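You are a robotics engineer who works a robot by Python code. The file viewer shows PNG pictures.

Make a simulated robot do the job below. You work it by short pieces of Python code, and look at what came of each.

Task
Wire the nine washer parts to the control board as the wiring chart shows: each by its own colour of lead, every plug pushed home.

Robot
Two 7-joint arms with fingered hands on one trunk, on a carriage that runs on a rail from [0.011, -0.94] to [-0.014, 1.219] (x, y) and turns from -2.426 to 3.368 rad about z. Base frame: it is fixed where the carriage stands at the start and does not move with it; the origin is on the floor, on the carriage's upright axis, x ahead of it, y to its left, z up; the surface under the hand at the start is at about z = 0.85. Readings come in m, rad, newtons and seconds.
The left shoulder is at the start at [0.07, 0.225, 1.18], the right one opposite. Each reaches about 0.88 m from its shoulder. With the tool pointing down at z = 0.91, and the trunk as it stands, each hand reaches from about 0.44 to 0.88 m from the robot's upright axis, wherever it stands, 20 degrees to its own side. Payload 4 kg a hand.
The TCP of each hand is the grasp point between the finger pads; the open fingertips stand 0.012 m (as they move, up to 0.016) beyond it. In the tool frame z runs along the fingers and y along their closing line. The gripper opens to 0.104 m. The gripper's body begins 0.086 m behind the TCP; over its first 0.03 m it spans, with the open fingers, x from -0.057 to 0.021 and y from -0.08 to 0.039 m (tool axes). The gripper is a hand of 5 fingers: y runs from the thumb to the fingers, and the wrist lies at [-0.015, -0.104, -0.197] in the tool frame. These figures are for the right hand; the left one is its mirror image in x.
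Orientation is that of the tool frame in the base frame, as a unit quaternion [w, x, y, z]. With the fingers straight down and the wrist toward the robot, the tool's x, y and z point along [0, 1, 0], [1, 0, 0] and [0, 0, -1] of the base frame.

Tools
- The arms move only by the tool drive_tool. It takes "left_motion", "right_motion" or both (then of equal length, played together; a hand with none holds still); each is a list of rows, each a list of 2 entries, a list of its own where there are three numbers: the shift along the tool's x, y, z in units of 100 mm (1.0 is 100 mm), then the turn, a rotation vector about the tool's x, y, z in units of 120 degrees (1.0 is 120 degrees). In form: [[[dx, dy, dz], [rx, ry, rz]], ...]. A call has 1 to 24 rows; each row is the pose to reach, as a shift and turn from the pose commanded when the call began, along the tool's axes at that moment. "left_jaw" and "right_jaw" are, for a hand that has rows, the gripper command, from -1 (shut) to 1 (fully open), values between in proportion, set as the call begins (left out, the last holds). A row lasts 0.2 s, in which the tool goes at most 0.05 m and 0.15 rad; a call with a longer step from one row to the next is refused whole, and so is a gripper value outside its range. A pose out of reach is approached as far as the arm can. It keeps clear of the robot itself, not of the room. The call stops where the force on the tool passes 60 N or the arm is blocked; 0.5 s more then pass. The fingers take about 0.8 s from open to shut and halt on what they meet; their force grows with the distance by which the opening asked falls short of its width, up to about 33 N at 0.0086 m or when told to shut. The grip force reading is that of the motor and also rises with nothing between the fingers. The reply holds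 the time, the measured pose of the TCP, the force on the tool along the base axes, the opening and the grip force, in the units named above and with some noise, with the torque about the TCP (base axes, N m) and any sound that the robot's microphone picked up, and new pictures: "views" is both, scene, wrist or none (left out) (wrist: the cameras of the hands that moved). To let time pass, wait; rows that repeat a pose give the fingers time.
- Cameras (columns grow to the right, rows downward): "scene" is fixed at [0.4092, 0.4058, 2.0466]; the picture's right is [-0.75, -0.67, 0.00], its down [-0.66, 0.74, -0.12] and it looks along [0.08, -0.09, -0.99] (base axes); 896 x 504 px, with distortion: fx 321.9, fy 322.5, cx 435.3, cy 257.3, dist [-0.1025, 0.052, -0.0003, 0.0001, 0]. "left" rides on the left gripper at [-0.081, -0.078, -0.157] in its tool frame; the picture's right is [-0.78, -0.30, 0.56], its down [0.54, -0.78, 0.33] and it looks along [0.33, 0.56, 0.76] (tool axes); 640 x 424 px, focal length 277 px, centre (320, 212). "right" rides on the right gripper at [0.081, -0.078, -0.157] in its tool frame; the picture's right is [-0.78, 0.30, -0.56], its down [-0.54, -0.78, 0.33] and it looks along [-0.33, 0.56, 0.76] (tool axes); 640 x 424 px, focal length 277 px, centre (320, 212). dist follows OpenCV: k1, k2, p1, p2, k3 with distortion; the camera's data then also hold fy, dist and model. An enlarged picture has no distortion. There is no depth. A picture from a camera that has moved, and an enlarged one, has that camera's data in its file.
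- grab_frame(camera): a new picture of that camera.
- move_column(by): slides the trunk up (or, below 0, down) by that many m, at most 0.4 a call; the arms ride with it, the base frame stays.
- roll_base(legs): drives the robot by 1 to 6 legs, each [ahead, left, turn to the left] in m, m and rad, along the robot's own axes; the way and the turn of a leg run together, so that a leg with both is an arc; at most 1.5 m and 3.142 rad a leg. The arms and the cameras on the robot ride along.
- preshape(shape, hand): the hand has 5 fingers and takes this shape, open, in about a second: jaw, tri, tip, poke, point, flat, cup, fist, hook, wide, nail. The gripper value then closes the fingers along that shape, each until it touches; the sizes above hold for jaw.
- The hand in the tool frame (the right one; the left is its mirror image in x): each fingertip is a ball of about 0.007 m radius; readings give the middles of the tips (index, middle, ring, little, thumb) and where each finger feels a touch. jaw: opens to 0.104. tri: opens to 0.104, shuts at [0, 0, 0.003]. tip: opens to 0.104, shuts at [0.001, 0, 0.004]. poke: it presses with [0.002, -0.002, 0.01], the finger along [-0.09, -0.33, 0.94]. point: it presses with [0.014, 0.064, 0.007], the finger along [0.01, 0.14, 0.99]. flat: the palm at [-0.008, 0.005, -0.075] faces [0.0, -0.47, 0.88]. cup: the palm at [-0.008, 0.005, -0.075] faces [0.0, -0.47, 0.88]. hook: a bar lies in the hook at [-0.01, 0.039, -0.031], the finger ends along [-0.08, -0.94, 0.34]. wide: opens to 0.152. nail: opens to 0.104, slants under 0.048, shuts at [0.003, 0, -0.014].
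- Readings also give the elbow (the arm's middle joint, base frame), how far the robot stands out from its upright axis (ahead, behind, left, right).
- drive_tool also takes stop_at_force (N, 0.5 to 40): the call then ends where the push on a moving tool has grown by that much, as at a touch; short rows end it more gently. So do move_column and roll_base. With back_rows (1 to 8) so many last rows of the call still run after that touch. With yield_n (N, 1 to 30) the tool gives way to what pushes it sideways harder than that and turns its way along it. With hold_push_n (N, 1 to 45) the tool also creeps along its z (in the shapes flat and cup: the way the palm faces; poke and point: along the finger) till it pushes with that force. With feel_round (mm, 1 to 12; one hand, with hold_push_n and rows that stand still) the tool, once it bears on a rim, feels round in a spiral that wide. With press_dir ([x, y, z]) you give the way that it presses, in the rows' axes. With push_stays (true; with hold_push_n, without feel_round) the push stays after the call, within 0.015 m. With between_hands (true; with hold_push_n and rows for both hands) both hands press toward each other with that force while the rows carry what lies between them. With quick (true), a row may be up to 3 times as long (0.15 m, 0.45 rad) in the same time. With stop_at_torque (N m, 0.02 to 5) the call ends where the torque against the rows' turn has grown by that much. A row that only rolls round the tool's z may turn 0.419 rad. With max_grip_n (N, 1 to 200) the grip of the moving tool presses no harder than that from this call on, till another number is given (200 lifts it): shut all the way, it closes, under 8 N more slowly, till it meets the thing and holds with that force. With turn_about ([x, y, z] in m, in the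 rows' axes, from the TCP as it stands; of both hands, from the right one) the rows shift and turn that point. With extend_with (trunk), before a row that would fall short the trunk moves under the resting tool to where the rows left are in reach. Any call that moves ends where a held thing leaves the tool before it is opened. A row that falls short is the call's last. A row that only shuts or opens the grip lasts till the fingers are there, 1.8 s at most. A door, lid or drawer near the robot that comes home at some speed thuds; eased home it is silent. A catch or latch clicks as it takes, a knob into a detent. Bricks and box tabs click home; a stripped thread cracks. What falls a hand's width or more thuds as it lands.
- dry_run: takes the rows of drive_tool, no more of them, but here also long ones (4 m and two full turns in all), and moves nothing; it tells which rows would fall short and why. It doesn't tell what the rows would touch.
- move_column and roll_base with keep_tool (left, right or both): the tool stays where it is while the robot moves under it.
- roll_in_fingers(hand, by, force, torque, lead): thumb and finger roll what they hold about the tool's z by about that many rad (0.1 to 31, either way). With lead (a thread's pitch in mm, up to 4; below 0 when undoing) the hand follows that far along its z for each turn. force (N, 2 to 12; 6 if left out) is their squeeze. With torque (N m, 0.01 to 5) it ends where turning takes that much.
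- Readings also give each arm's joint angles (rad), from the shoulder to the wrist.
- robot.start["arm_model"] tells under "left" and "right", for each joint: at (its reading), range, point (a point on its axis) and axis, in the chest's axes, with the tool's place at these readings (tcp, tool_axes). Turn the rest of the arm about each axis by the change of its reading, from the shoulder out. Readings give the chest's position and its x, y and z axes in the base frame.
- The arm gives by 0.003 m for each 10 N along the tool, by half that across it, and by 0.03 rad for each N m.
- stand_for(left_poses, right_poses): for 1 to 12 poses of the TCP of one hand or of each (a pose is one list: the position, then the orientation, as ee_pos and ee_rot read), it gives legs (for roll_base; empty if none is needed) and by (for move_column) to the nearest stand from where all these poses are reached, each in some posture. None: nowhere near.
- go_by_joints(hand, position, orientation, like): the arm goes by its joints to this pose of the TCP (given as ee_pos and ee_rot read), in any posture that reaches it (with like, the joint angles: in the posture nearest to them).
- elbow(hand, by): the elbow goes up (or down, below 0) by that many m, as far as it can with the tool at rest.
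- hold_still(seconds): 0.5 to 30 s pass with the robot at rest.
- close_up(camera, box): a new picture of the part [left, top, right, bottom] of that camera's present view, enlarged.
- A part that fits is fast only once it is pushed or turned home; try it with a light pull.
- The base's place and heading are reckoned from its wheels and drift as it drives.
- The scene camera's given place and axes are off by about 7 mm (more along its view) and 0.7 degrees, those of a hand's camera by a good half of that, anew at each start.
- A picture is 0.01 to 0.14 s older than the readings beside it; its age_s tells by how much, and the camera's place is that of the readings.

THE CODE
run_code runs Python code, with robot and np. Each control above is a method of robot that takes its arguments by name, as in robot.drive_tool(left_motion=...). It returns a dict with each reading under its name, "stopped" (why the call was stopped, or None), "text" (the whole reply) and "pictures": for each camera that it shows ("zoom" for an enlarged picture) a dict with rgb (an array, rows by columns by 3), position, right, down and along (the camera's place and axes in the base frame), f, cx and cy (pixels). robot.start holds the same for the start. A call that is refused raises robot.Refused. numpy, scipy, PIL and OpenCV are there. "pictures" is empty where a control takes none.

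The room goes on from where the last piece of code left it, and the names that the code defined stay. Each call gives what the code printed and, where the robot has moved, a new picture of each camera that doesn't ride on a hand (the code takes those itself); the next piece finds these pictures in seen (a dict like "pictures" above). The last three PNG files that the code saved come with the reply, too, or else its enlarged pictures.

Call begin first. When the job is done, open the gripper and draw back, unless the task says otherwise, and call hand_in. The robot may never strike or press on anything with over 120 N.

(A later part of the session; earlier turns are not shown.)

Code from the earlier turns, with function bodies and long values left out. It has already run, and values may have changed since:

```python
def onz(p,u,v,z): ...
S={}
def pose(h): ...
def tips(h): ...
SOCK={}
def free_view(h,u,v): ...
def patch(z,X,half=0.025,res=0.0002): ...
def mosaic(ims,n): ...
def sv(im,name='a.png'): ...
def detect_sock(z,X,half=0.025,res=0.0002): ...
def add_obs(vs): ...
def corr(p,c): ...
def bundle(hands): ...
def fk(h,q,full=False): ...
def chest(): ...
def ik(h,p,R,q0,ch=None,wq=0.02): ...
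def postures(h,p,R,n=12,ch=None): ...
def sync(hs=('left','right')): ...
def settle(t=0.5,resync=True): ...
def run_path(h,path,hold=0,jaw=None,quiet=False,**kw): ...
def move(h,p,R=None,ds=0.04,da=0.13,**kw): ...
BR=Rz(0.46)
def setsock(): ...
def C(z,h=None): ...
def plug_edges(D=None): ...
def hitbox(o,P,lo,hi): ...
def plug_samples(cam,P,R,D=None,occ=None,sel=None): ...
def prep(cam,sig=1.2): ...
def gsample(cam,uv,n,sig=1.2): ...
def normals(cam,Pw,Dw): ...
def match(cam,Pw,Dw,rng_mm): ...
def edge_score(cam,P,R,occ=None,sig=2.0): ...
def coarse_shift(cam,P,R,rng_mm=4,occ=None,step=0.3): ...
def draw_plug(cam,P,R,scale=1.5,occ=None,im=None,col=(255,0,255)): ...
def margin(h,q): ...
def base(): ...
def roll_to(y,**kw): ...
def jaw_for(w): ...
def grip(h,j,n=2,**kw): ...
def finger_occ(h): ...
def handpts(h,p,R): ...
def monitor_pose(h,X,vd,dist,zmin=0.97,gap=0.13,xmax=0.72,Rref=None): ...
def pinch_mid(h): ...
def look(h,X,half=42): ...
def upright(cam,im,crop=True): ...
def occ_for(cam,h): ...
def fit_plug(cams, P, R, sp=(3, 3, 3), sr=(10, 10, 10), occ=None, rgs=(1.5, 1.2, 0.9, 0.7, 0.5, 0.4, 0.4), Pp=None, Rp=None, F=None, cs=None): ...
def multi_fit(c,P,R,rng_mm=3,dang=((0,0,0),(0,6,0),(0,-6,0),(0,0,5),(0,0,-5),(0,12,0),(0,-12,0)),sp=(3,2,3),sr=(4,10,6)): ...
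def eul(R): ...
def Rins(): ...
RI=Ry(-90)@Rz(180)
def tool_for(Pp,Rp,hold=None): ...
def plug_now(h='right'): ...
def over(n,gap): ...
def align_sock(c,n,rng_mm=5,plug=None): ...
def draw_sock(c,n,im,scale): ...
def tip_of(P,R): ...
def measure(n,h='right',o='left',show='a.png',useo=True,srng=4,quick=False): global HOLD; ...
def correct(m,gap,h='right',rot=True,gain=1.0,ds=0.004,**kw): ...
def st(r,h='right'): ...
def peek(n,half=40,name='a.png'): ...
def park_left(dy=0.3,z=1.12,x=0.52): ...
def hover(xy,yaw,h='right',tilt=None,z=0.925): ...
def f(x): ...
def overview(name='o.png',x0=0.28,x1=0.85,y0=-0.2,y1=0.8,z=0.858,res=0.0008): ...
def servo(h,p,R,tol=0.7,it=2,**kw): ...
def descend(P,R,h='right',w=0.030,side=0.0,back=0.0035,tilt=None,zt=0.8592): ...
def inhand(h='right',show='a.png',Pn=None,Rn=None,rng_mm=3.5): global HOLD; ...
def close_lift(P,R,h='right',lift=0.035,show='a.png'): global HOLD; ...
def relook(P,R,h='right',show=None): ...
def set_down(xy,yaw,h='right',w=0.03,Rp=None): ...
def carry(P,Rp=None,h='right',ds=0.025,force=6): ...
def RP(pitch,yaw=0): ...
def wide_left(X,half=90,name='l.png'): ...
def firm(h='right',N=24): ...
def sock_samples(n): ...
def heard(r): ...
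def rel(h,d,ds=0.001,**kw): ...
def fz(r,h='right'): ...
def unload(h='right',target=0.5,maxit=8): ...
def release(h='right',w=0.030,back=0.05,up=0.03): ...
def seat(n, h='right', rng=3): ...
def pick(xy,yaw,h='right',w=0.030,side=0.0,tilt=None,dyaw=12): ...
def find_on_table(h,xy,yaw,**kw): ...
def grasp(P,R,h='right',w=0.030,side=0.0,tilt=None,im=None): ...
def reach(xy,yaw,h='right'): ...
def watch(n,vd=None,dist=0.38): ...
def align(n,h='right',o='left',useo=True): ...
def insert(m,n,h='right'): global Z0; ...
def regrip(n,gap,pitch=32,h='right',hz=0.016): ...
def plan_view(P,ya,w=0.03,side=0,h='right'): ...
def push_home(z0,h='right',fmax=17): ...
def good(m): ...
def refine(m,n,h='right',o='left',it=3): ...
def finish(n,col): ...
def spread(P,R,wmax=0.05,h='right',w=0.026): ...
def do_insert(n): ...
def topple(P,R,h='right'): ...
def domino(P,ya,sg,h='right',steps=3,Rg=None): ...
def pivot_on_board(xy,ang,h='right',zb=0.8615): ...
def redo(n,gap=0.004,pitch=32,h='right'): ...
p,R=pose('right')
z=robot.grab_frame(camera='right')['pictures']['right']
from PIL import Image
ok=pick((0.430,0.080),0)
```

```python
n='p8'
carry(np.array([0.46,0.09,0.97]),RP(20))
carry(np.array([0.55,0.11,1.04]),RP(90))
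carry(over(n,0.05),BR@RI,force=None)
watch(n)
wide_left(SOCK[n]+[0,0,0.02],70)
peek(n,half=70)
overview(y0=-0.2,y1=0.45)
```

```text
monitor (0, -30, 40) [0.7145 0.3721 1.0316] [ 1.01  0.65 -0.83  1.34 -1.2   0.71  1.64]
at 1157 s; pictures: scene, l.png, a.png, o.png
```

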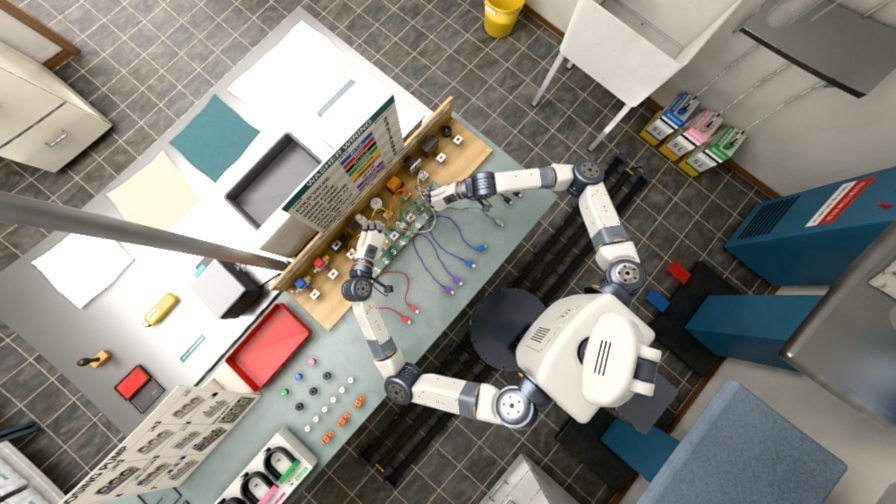

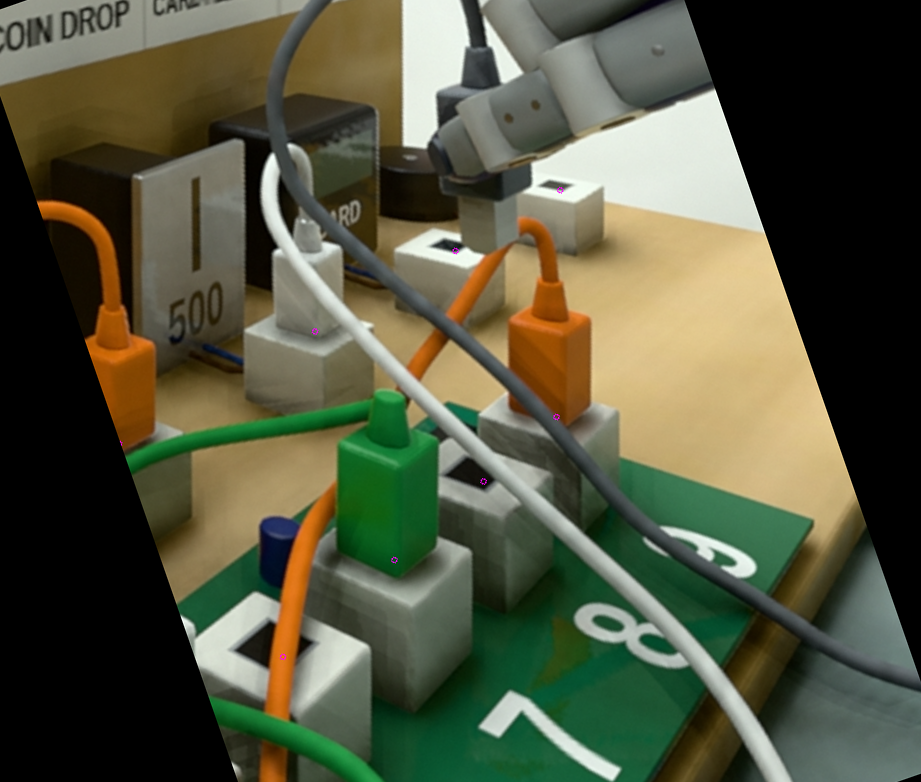

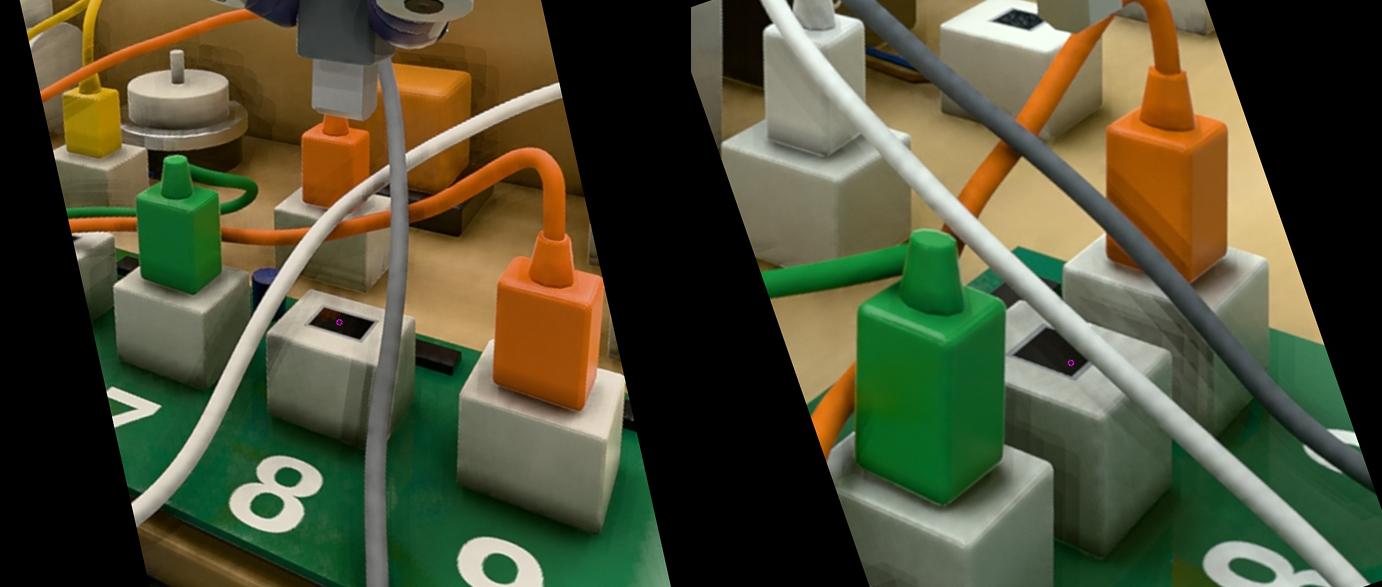

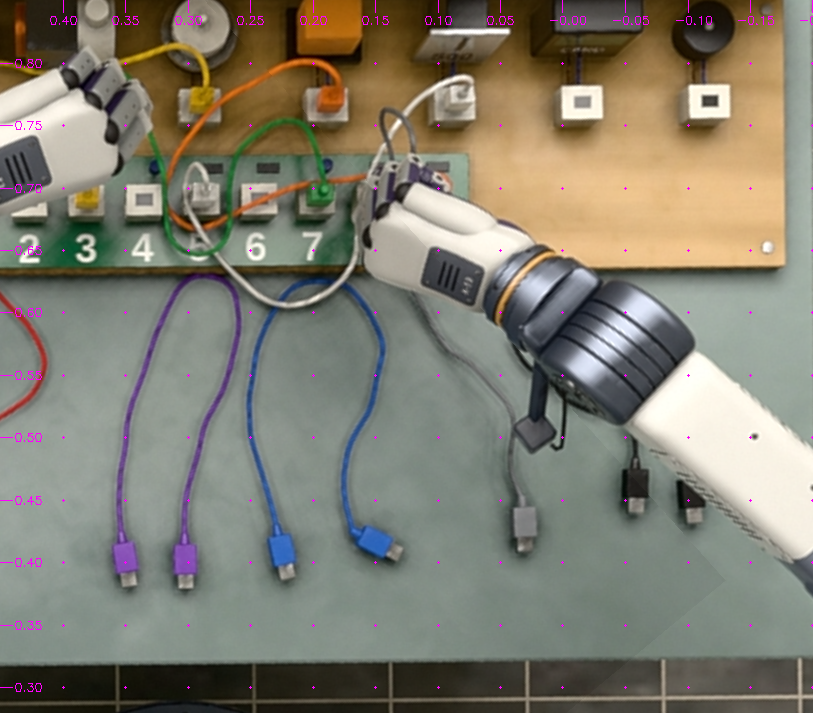

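```python
import types
import cv2
def xsec(cams,X,axis=0,half=0.04,res=0.00016,zc=0.015):
    N=int(2*half/res); a=(np.arange(N)-N/2)*res
    U,V=np.meshgrid(a,a)
    Q=np.zeros((N,N,3))+np.array(X)
    if axis==0: Q[...,1]-=U; Q[...,2]+=zc-V
    elif axis==1: Q[...,0]+=U; Q[...,2]+=zc-V
    else: Q[...,1]-=U; Q[...,0]-=V
    out=[]
    for c in cams:
        d=Q-c['position']; zz=d@c['along']
        u=c['cx']+c['f']*(d@c['right'])/zz; v=c['cy']+c['f']*(d@c['down'])/zz
        out.append(cv2.remap(c['rgb'],u.astype(np.float32),v.astype(np.float32),cv2.INTER_LINEAR))
    im=np.mean(out,0).astype(np.uint8).copy()
    for i in range(-10,11):
        for j in range(-10,11):
            u=N/2+i*0.01/res; v=N/2+((zc if axis<2 else 0)-j*0.01)/res
            if 0<=u<N and 0<=v<N: cv2.circle(im,(int(u),int(v)),4 if i==0 and j==0 else 2,(255,0,255),-1)
    return im
cams=[look('right',SOCK['p8']+[0,0,0.015],70),look('left',SOCK['p8']+[0,0,0.015],70)]
sv(mosaic([xsec(cams,SOCK['p8']+[dx,0,0]) for dx in (-0.015,0,0.015)],3))
```

```text
at 1157 s; pictures: a.png
```

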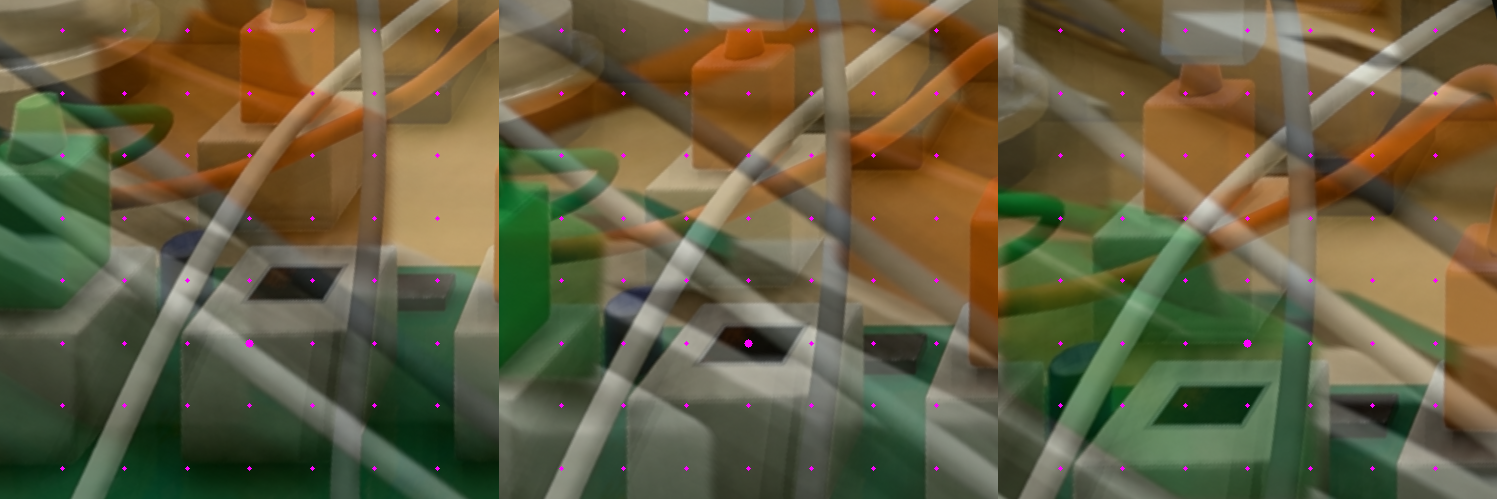

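```python
Rp=BR@RI
def ov(n,gap,dx=0,dy=0): return over(n,gap)+np.array([dx,dy,0])
carry(ov(n,0.05,-0.032,0.0),Rp,force=None)
carry(ov(n,0.012,-0.032,0.0),Rp,ds=0.01,force=3)
carry(ov(n,-0.008,-0.032,0.0),Rp,ds=0.005,force=3)
peek(n,half=70,name='a.png')
carry(ov(n,-0.008,-0.032,0.035),Rp,ds=0.005,force=3)
print(S['right_wrist_force'],S['stopped'])
peek(n,half=70,name='b.png')
carry(ov(n,-0.008,-0.035,0.0),Rp,ds=0.01,force=3)
carry(ov(n,0.05,-0.05,0.0),Rp,force=None)
peek(n,half=70,name='c.png')
```

```text
[-0.5, -0.4, -0.3] None
at 1167 s; pictures: scene, a.png, b.png, c.png
```

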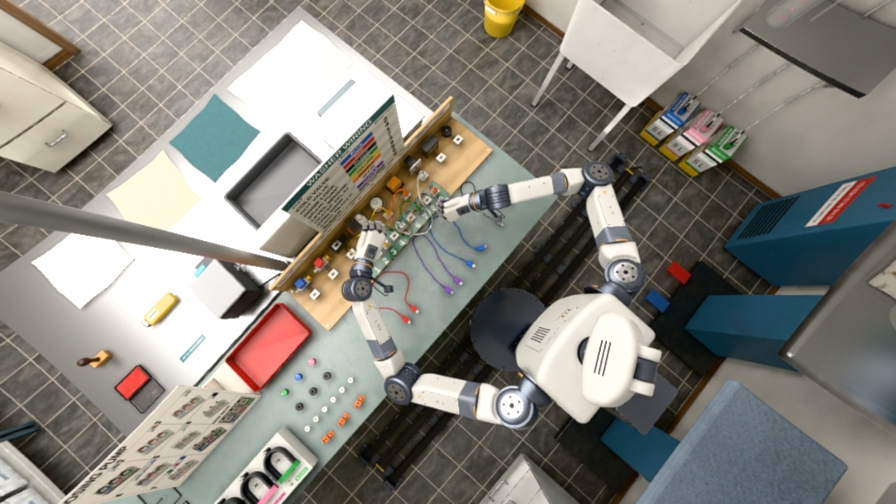

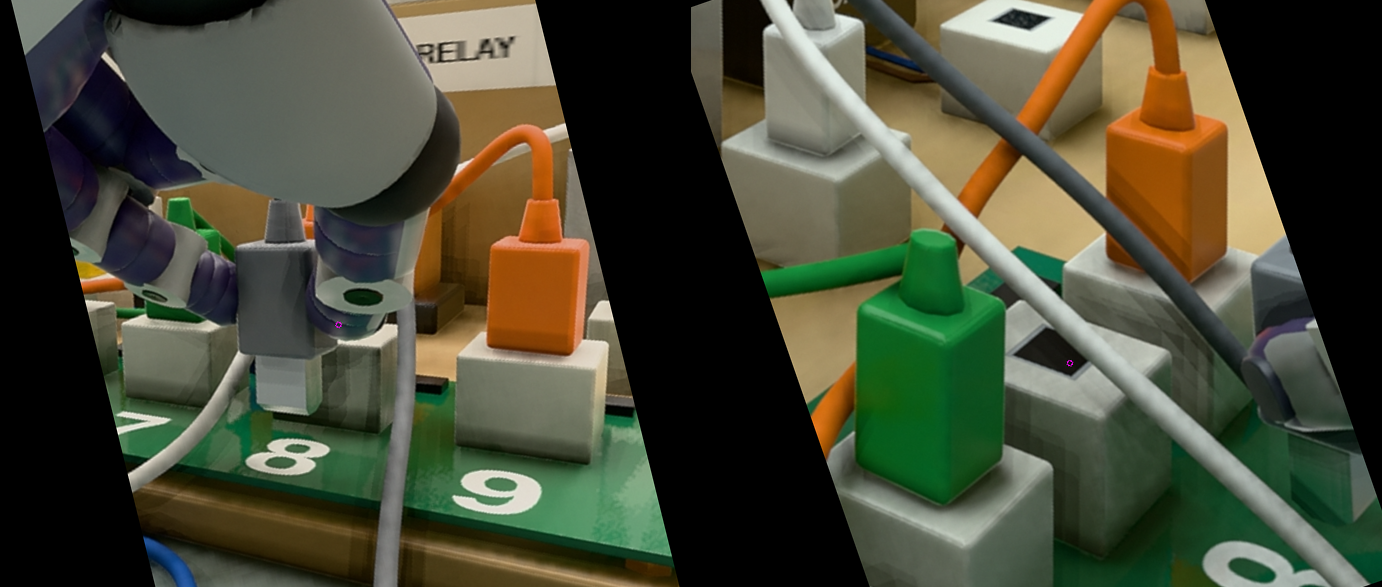

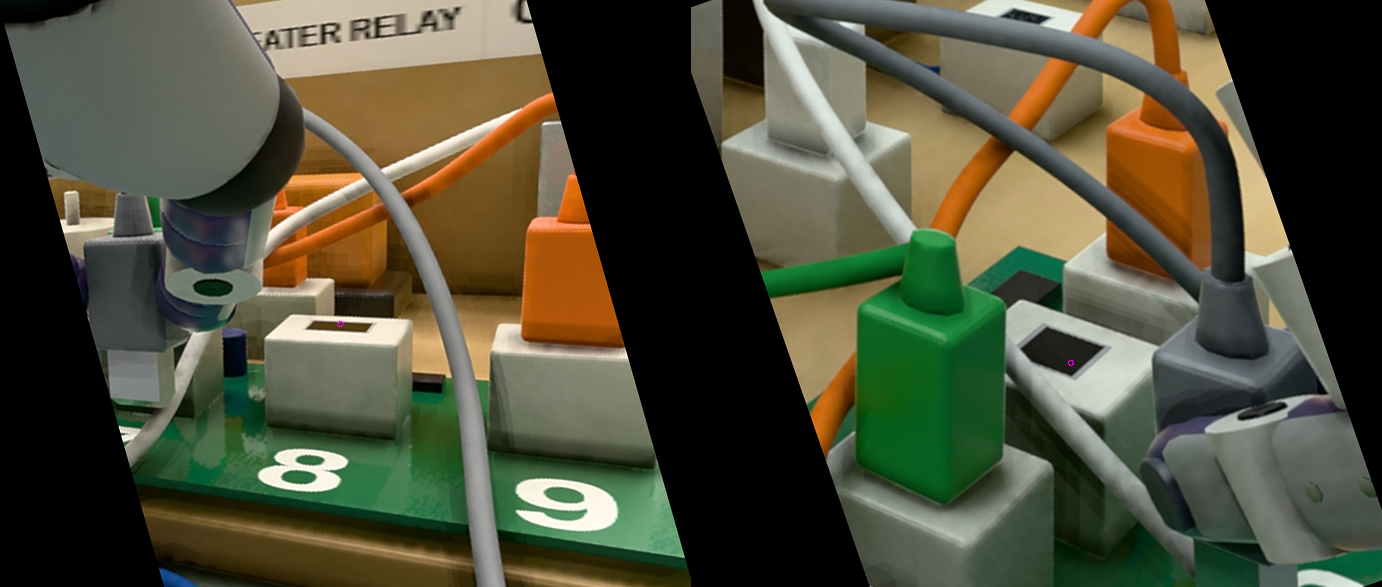

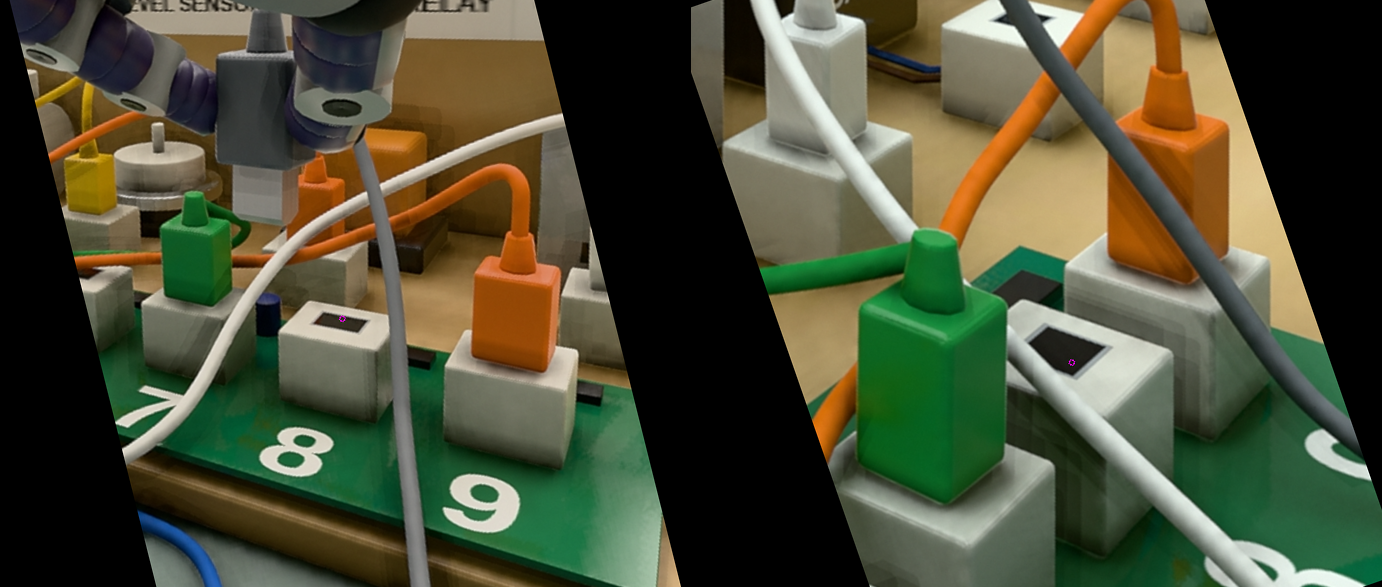

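```python
carry(np.array([0.585,0.15,1.0]),Rp,force=None)
carry(np.array([0.585,0.045,1.0]),Rp,force=None)
carry(ov(n,0.075,0,-0.11),Rp,force=None)
wide_left(SOCK[n]+[0,-0.03,0.03],90,name='b.png')
carry(ov(n,0.072,0,-0.01),Rp,force=None)
carry(ov(n,0.035,0,0),Rp,force=None)
wide_left(SOCK[n]+[0,-0.03,0.03],90)
peek(n,half=70)
```

```text
OFF right [-3.9563  1.6312 -4.2841] [-0.2231  0.0431 -0.1273]
at 1174 s; pictures: scene, b.png, l.png, a.png
```

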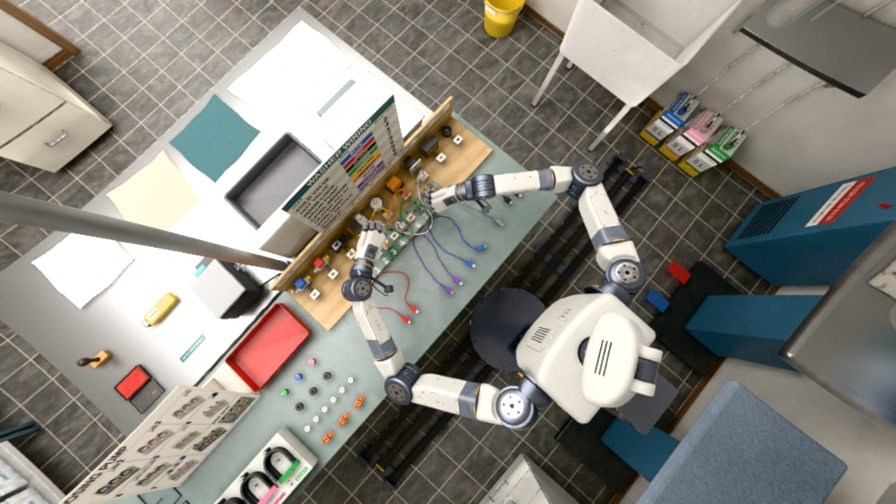

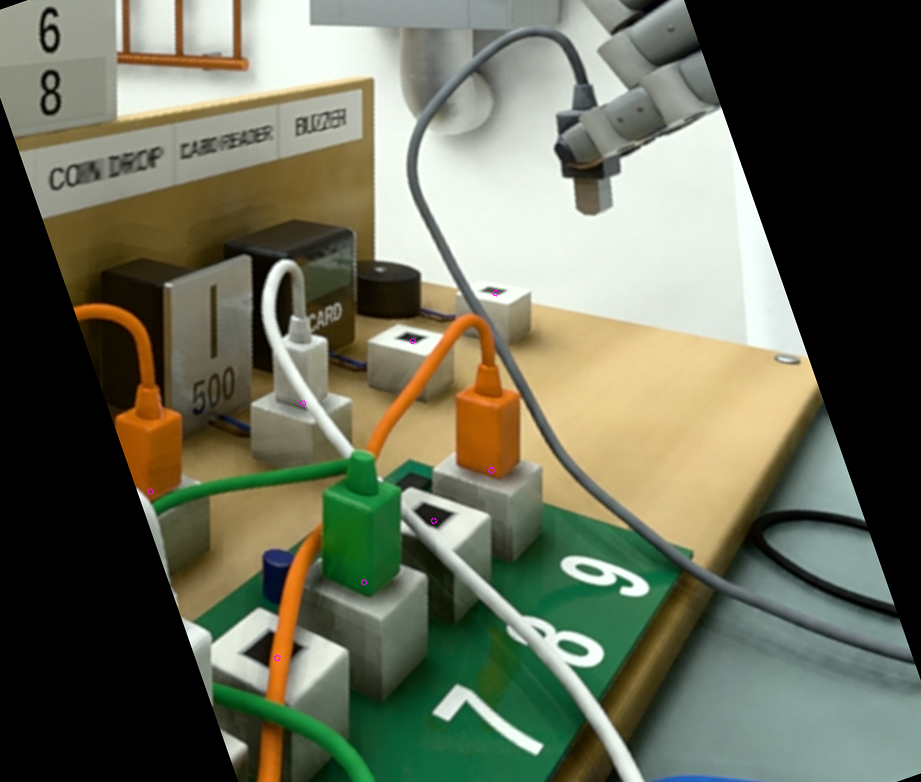

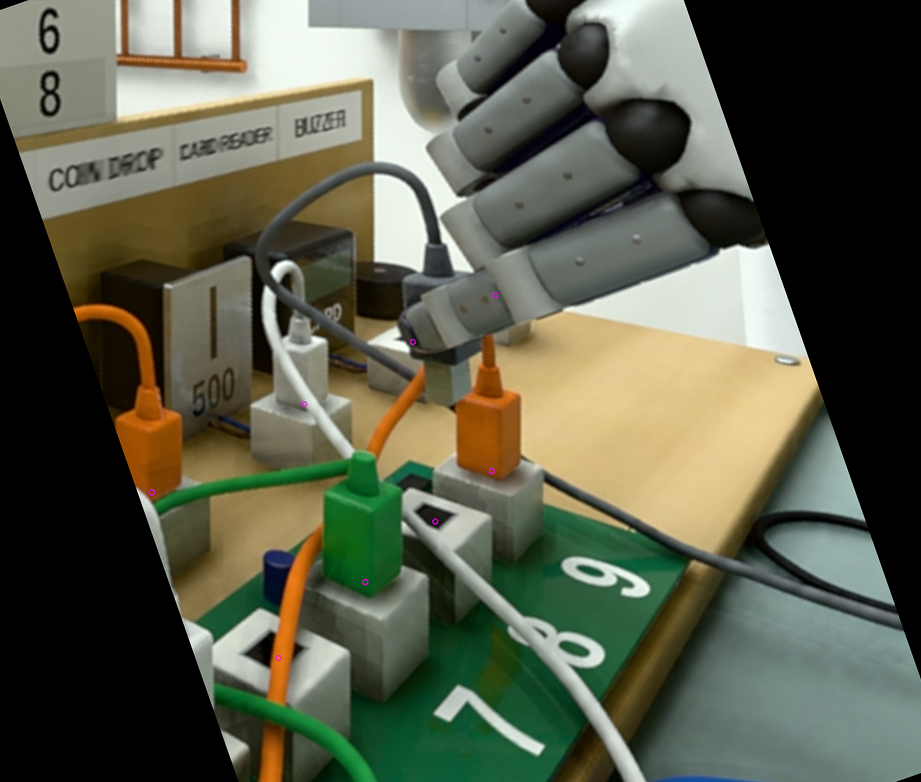

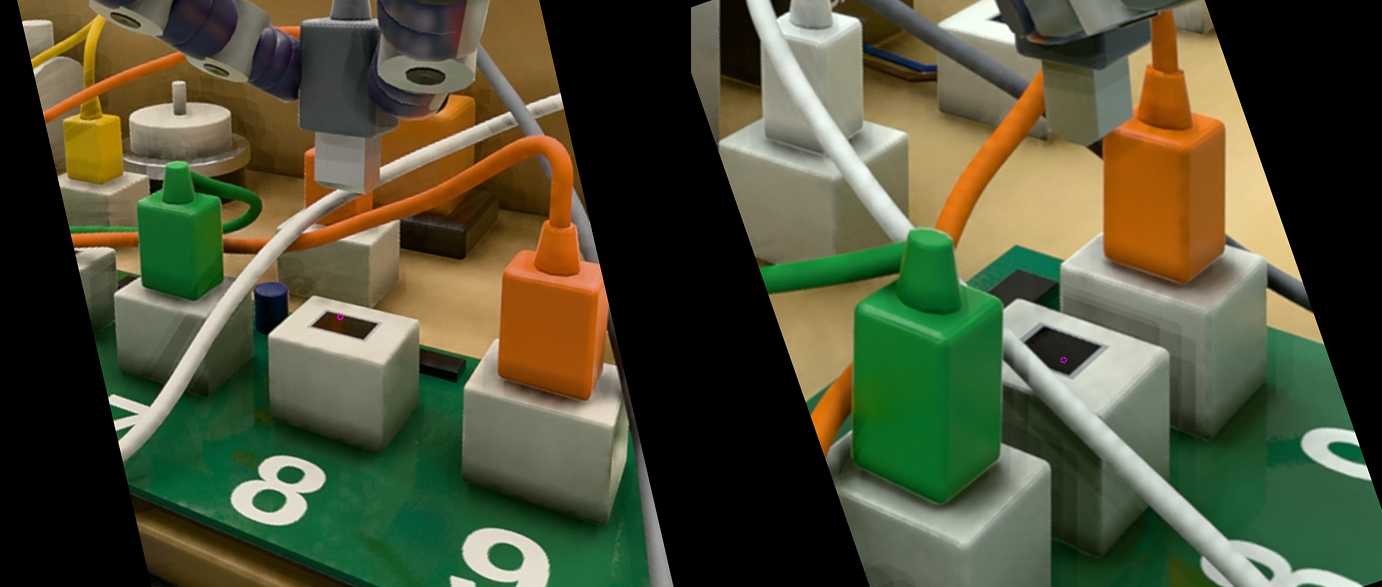

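```python
m=do_insert('p8')
```

```text
in hand: ball in plug frame mm [-4.8 -0.5  3.4] axis in tool [ 0.807 -0.027  0.59 ] wide [-0.006 -0.999 -0.037] {'n': 77, 'of': 88, 'rms': 0.096, 'sc': 48.9} w 0.0142 10.4
p8 tip off mm [-1.43 -2.27 14.51] ang [ 0.2  1.6 -0.7] {'n': 128, 'of': 145, 'rms': 0.083, 'sc': 92.5, 't': np.float64(1.5)} sock [([-0.2, -0.0, -1.0], 0.22), ([0.9, 0.9, 1.4], 0.16)]
p8 tip off mm [ 0.7  -0.07  6.24] ang [ 0.4 -0.8  0.7] {'n': 123, 'of': 143, 'rms': 0.09, 'sc': 84.4, 't': np.float64(-2.5)} sock [([-0.5, 0.5, -0.6], 0.21), ([1.1, 1.2, 1.4], 0.12)]
pos [0.6798, 0.1564, 0.911] F [-0.2, 0.4, 1.6] None M [0.04, 0.01, -0.01] w 0.0119 23.9 []
entered 7.8
  push depth 8.4 F [-1.66  0.97  7.37] thumb dx -1.6 [] 
  push depth 10.5 F [ 0.18  0.14 10.09] thumb dx -1.1 [] 
  push depth 15.6 F [-0.13 -0.22 10.56] thumb dx -0.4 ['heard: snap'] 
  push depth 16.3 F [-0.37 -1.4  14.88] thumb dx -0.4 [] 
(True, np.float64(16.300000000000093))
at 1190 s; pictures: scene, b.png, a.png, c.png
```

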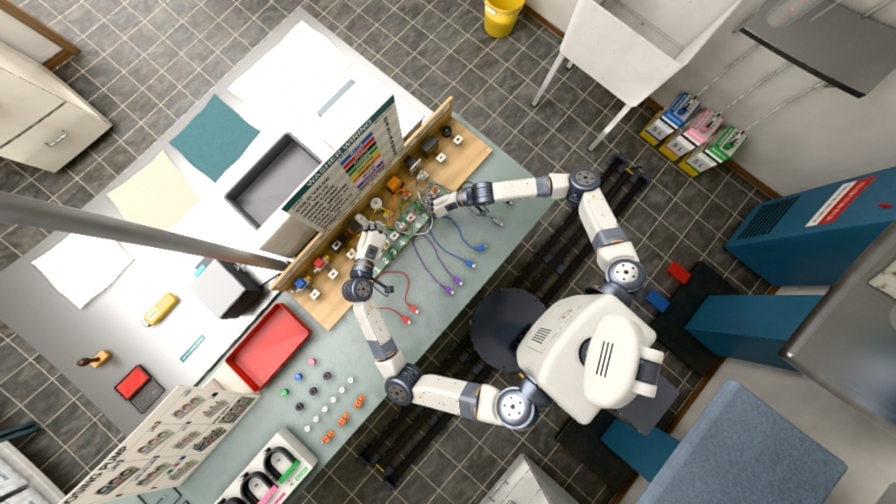

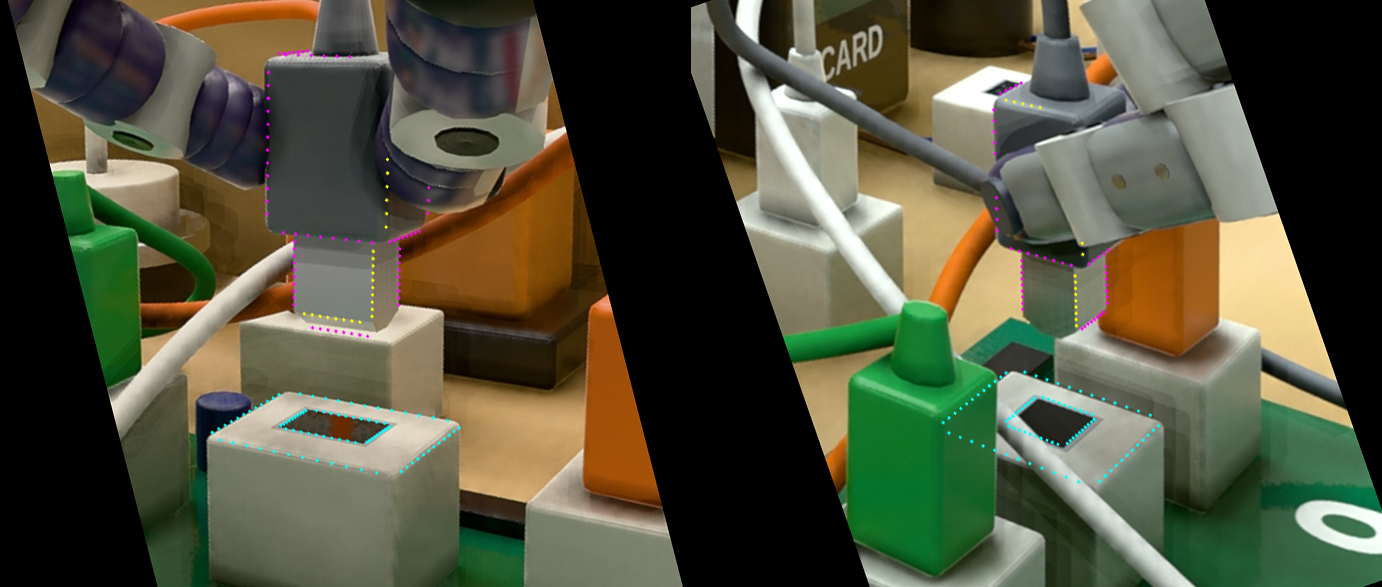

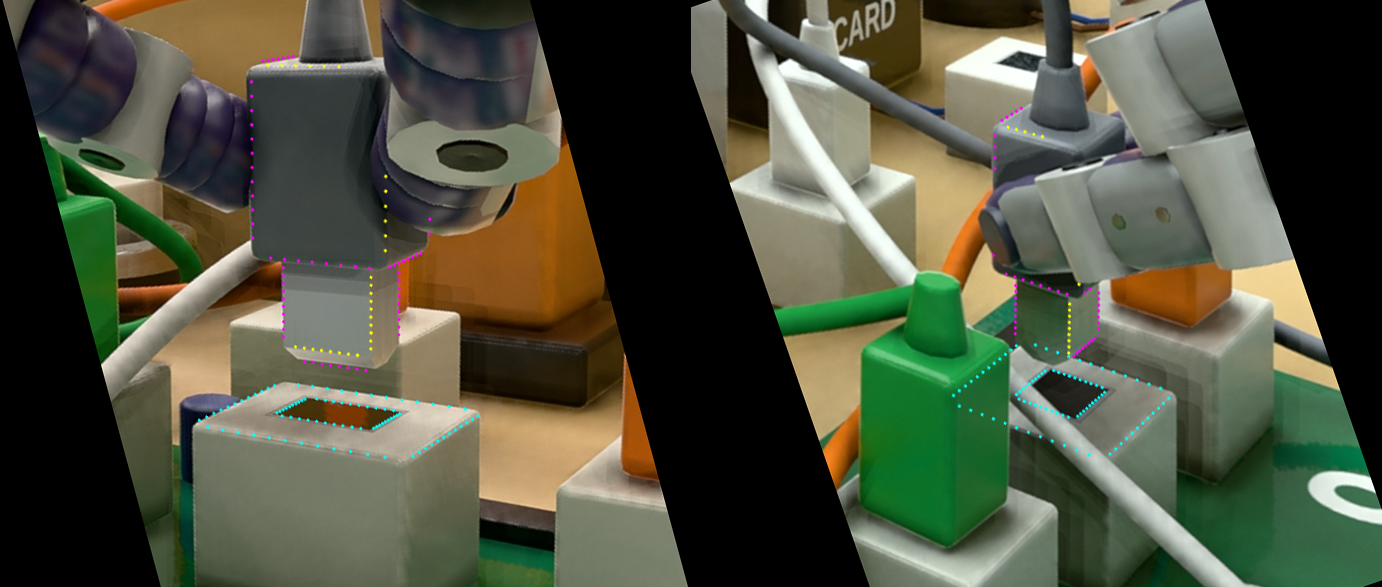

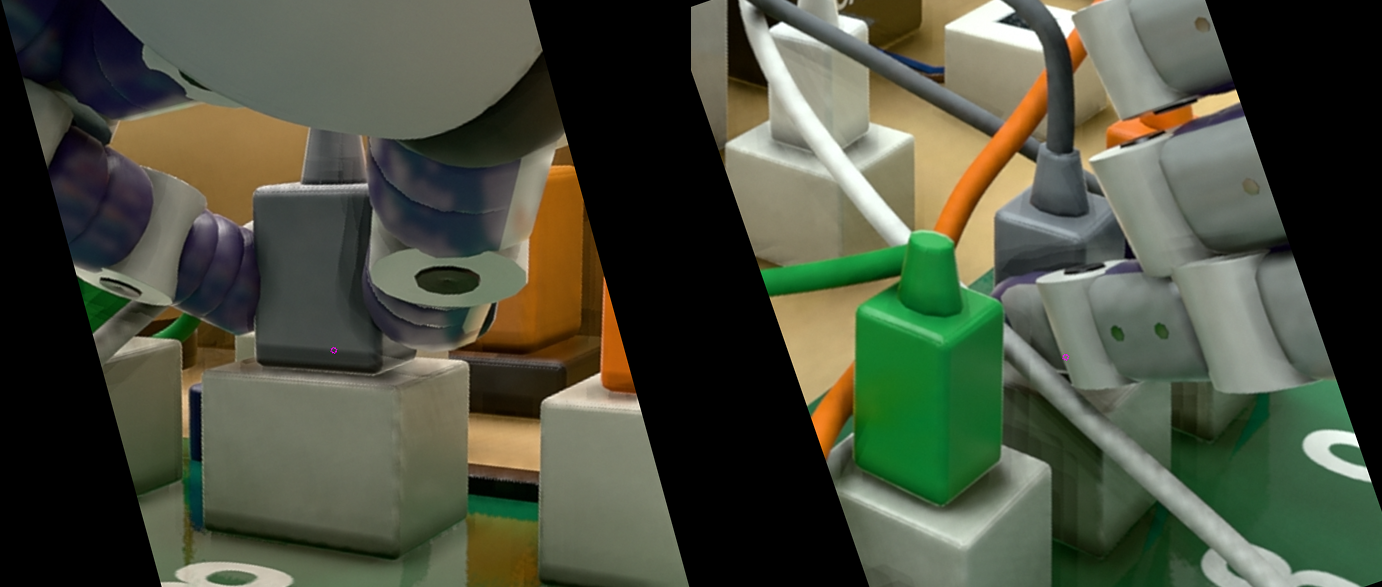

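```python
finish('p8','grey')
p,R=pose('right')
move('right',np.array([0.52,0.10,1.06]),R)
park_left()
roll_to(0.13)
p,R=pose('right')
move('right',np.array([0.50,-0.2,1.10]),R)
overview(y0=-0.2,y1=0.45)
```

```text
unload 0.9027 7.48 []
  unload 0.9045 4.47 []
  unload 0.9047 3.33 []
  unload 0.9048 2.05 []
p8 seat: plug offset mm [ 0.2 -0.3  0.5] {'n': 66, 'of': 73, 'rms': 0.108, 'sc': 41.2} 0.16
p8 seat: plug offset mm [0.2 0.1 0.2] {'n': 51, 'of': 67, 'rms': 0.101, 'sc': 33.7} 0.1
at 1210 s; pictures: scene, a.png, o.png
```

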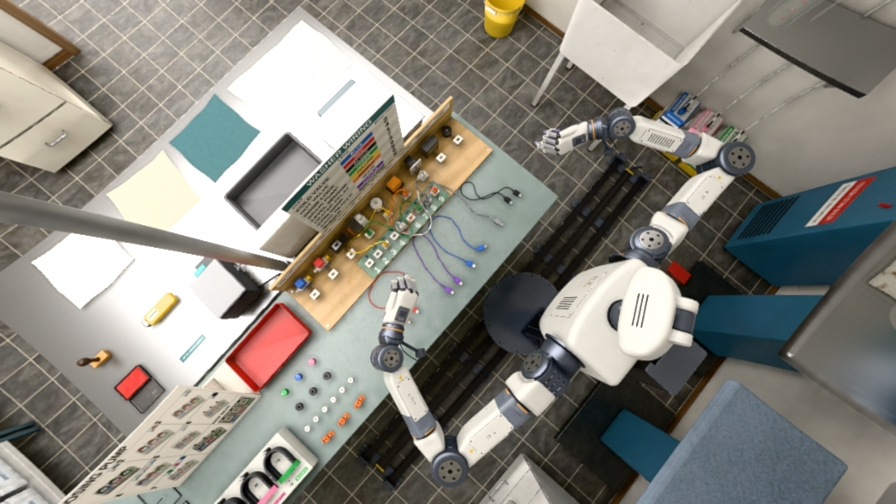

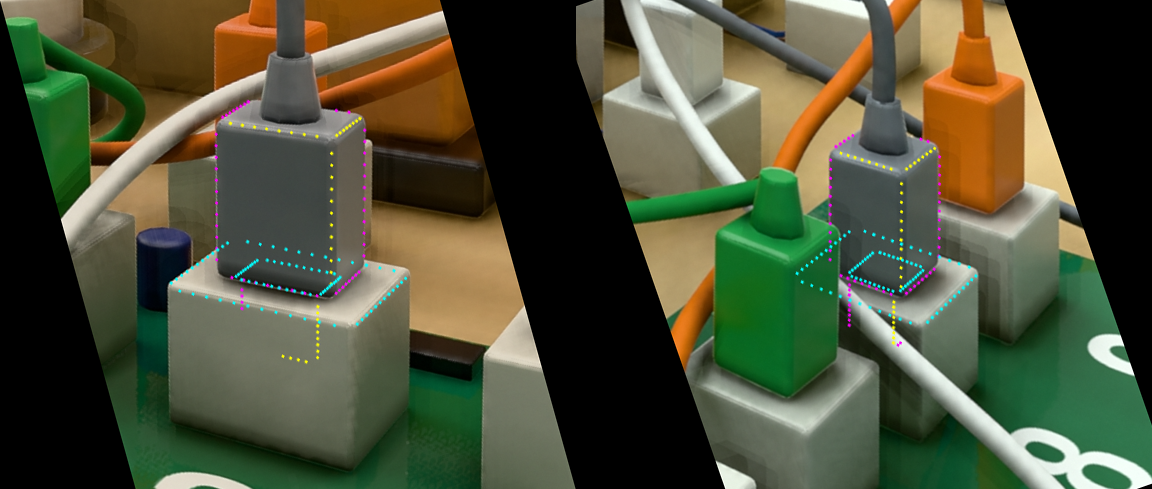

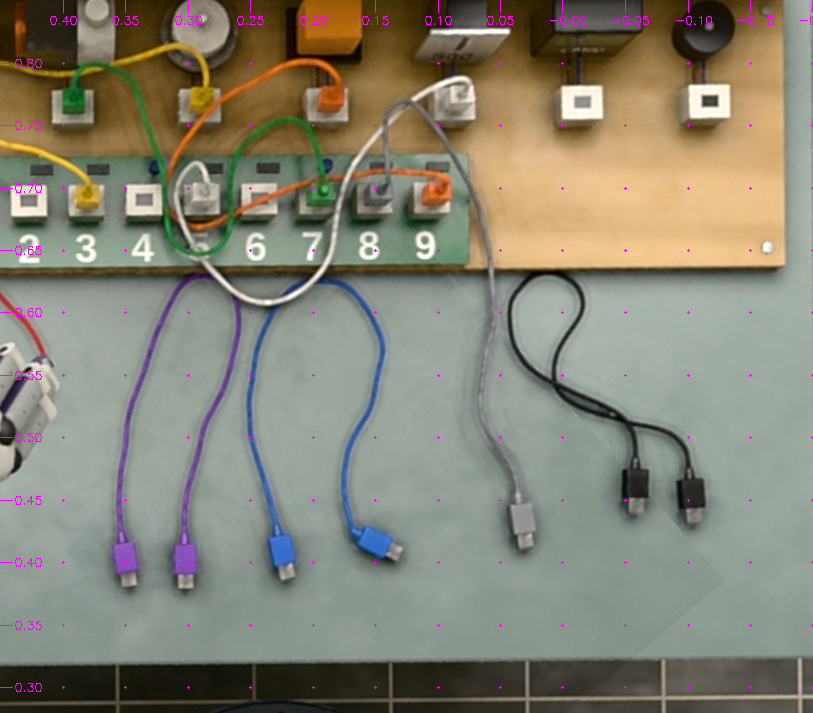

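```python
sc=seen['scene']
for uv in [(562,50),(632,108),(740,10),(727,243),(690,305)]:
    print(uv,[np.round(onz(sc,*uv,z),2) for z in (0.85,1.0)])
print(S['right_elbow'],S['stands out'])
ok=pick((0.430,0.033),5)
print(ok,S['right_elbow'])
```

```text
(562, 50) [array([ 0.7 , -0.73,  0.85]), array([ 0.66, -0.59,  1.  ])]
(632, 108) [array([ 0.31, -0.72,  0.85]), array([ 0.32, -0.58,  1.  ])]
(740, 10) [array([ 0.24, -1.37,  0.85]), array([ 0.26, -1.15,  1.  ])]
(727, 243) [array([-0.32, -0.52,  0.85]), array([-0.23, -0.4 ,  1.  ])]
(690, 305) [array([-0.35, -0.22,  0.85]), array([-0.25, -0.14,  1.  ])]
[0.0549, -0.4323, 1.2096] [0.539, 0.228, 1.307, 1.297]
plug [0.4321 0.031  0.8571] yaw 8.7 [-171.3   -0.5   -0.5] {'n': 102, 'of': 106, 'rms': 0.065, 'sc': 69.1} 0.087
ball mid - plug (along back, side, up) mm [ 3.  -1.2  4. ] ballz 0.8611 True touch [] [0.3, -0.4, 0.4]
relook: ball in plug frame [-1.7  1.1  4. ] moved [1.3 0.1 0. ] {'n': 100, 'of': 105, 'rms': 0.071, 'sc': 68.7}
in hand: ball in plug frame mm [-0.5  1.5  5.5] axis in tool [ 0.768 -0.069  0.636] wide [-0.056 -0.998 -0.041] {'n': 68, 'of': 85, 'rms': 0.091, 'sc': 47.0} w 0.0095 11.1
True [0.341, -0.2535, 1.0649]
at 1226 s; pictures: scene, b.png
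```

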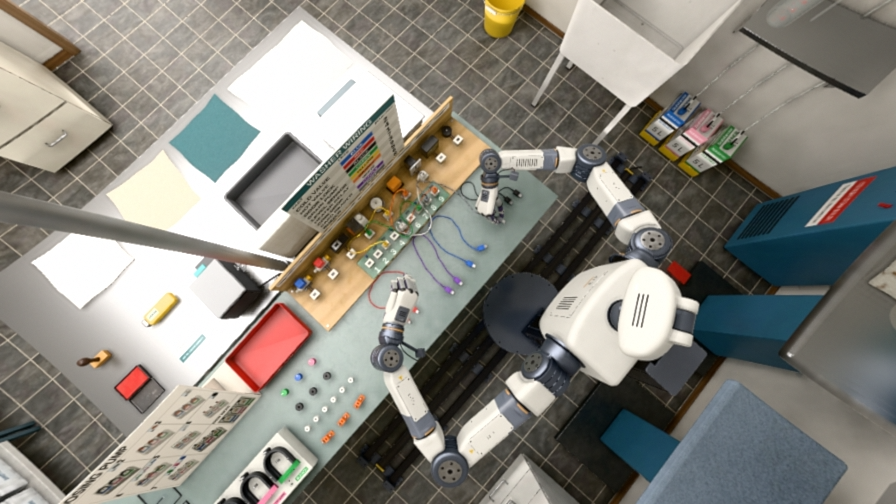

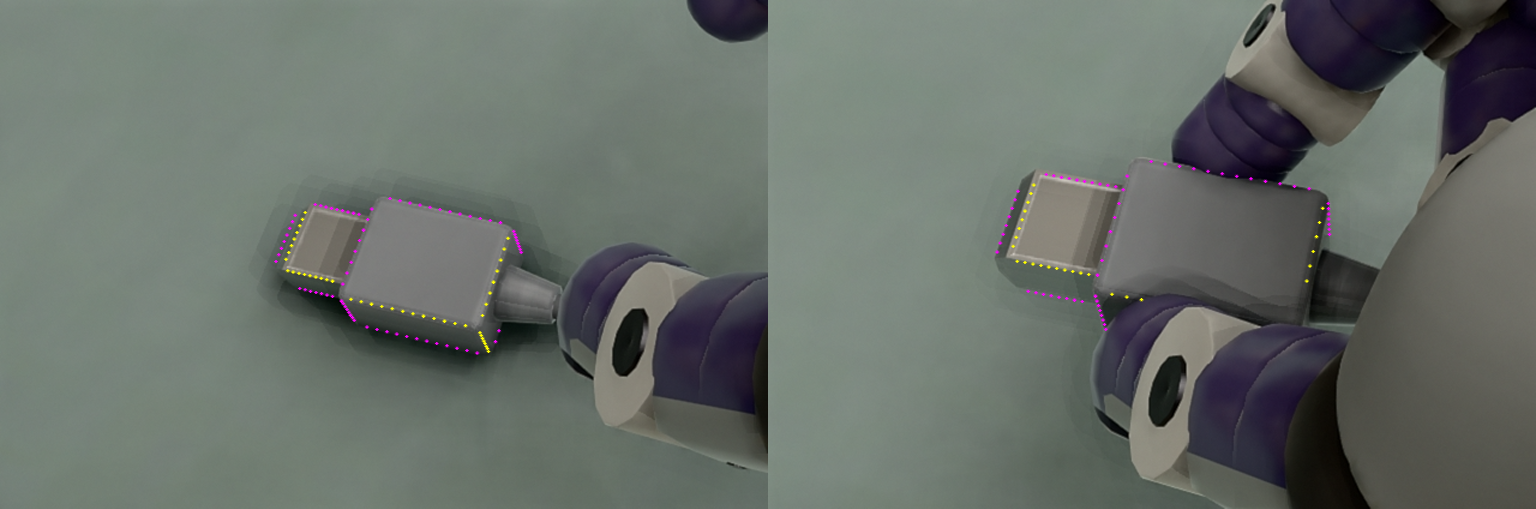

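```python
set_down((0.445,0.025),3)
ok=pick((0.445,0.025),3)
print(ok)
```

```text
plug [0.4446 0.0245 0.8565] yaw 6.7 [-173.3   -0.4   -0.6] {'n': 97, 'of': 105, 'rms': 0.071, 'sc': 64.4} 0.099
ball mid - plug (along back, side, up) mm [ 3.2 -1.1  2.9] ballz 0.8594 True touch [4] [0.5, 0.2, 0.7]
relook: ball in plug frame [-2.6  0.4  1.1] moved [ 0.7 -0.5  1.7] {'n': 104, 'of': 111, 'rms': 0.062, 'sc': 73.9}
in hand: ball in plug frame mm [-1.6  1.   3.3] axis in tool [ 0.762 -0.035  0.646] wide [-0.04  -0.999 -0.008] {'n': 75, 'of': 91, 'rms': 0.087, 'sc': 52.6} w 0.0073 10.6
False
at 1248 s; pictures: scene, b.png
```

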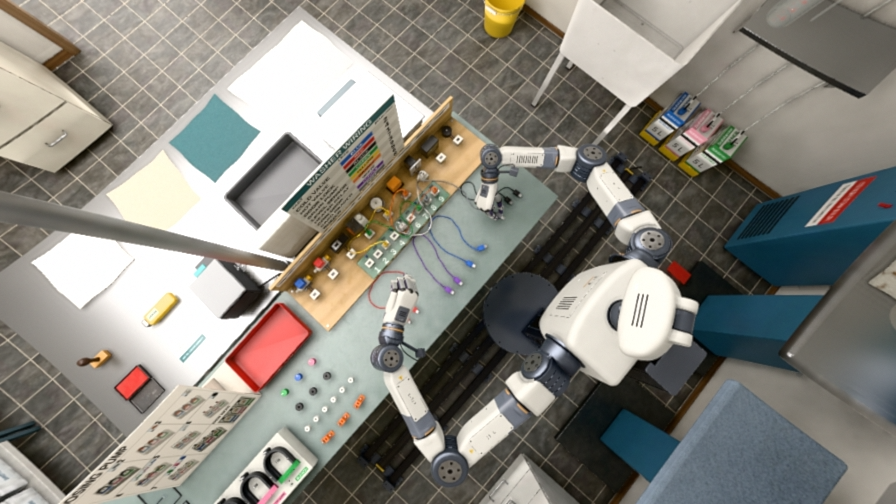

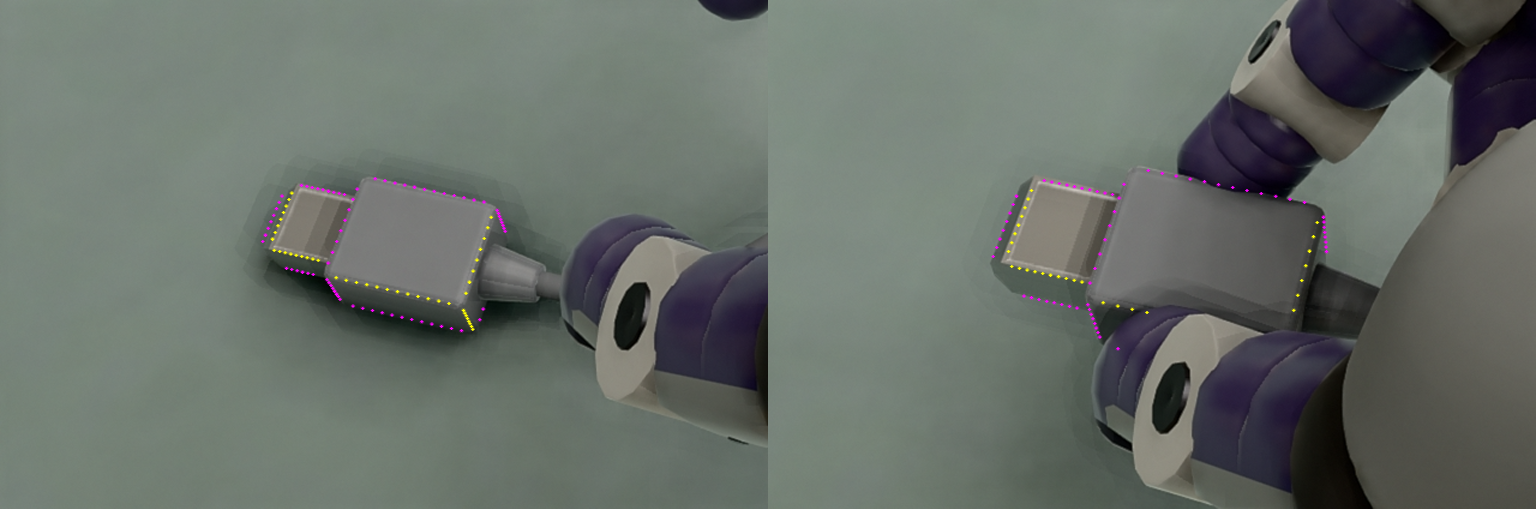

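```python
T=np.array(tips('right')); print(np.linalg.norm(T[0]-T[4]), S['right_gripper_width'], S['right_finger_force'], S.get('right_touch'))
assert np.linalg.norm(T[0]-T[4])>0.025
n='buzzer'
carry(np.array([0.47,0.02,0.97]),RP(20))
carry(np.array([0.55,0.0,1.03]),RP(90))
inhand()
roll_to(0.02)
carry(np.array([0.62,-0.107,1.0]),Rp,force=None)
carry(over(n,0.05),Rp,force=None)
print(S['right_elbow'])
watch(n)
wide_left(SOCK[n]+[-0.03,0.05,0.03],110)
peek(n,half=70)
```

```text
0.02674359736460299 0.0073 10.6 [[-0.0007, 0.0082, 0.0051], None, None, None, [0.0003, -0.0101, 0.0038]]
in hand: ball in plug frame mm [-0.8  0.4  2.5] axis in tool [ 0.791 -0.013  0.611] wide [-0.006 -1.    -0.014] {'n': 69, 'of': 79, 'rms': 0.074, 'sc': 47.2} w 0.0073 10.6
[0.3353, -0.3841, 1.0843]
monitor (0, -30, 40) [0.7346 0.0771 1.0256] [ 1.06  0.52 -0.9   1.28 -1.29  0.64  1.7 ]
at 1268 s; pictures: scene, l.png, a.png
```

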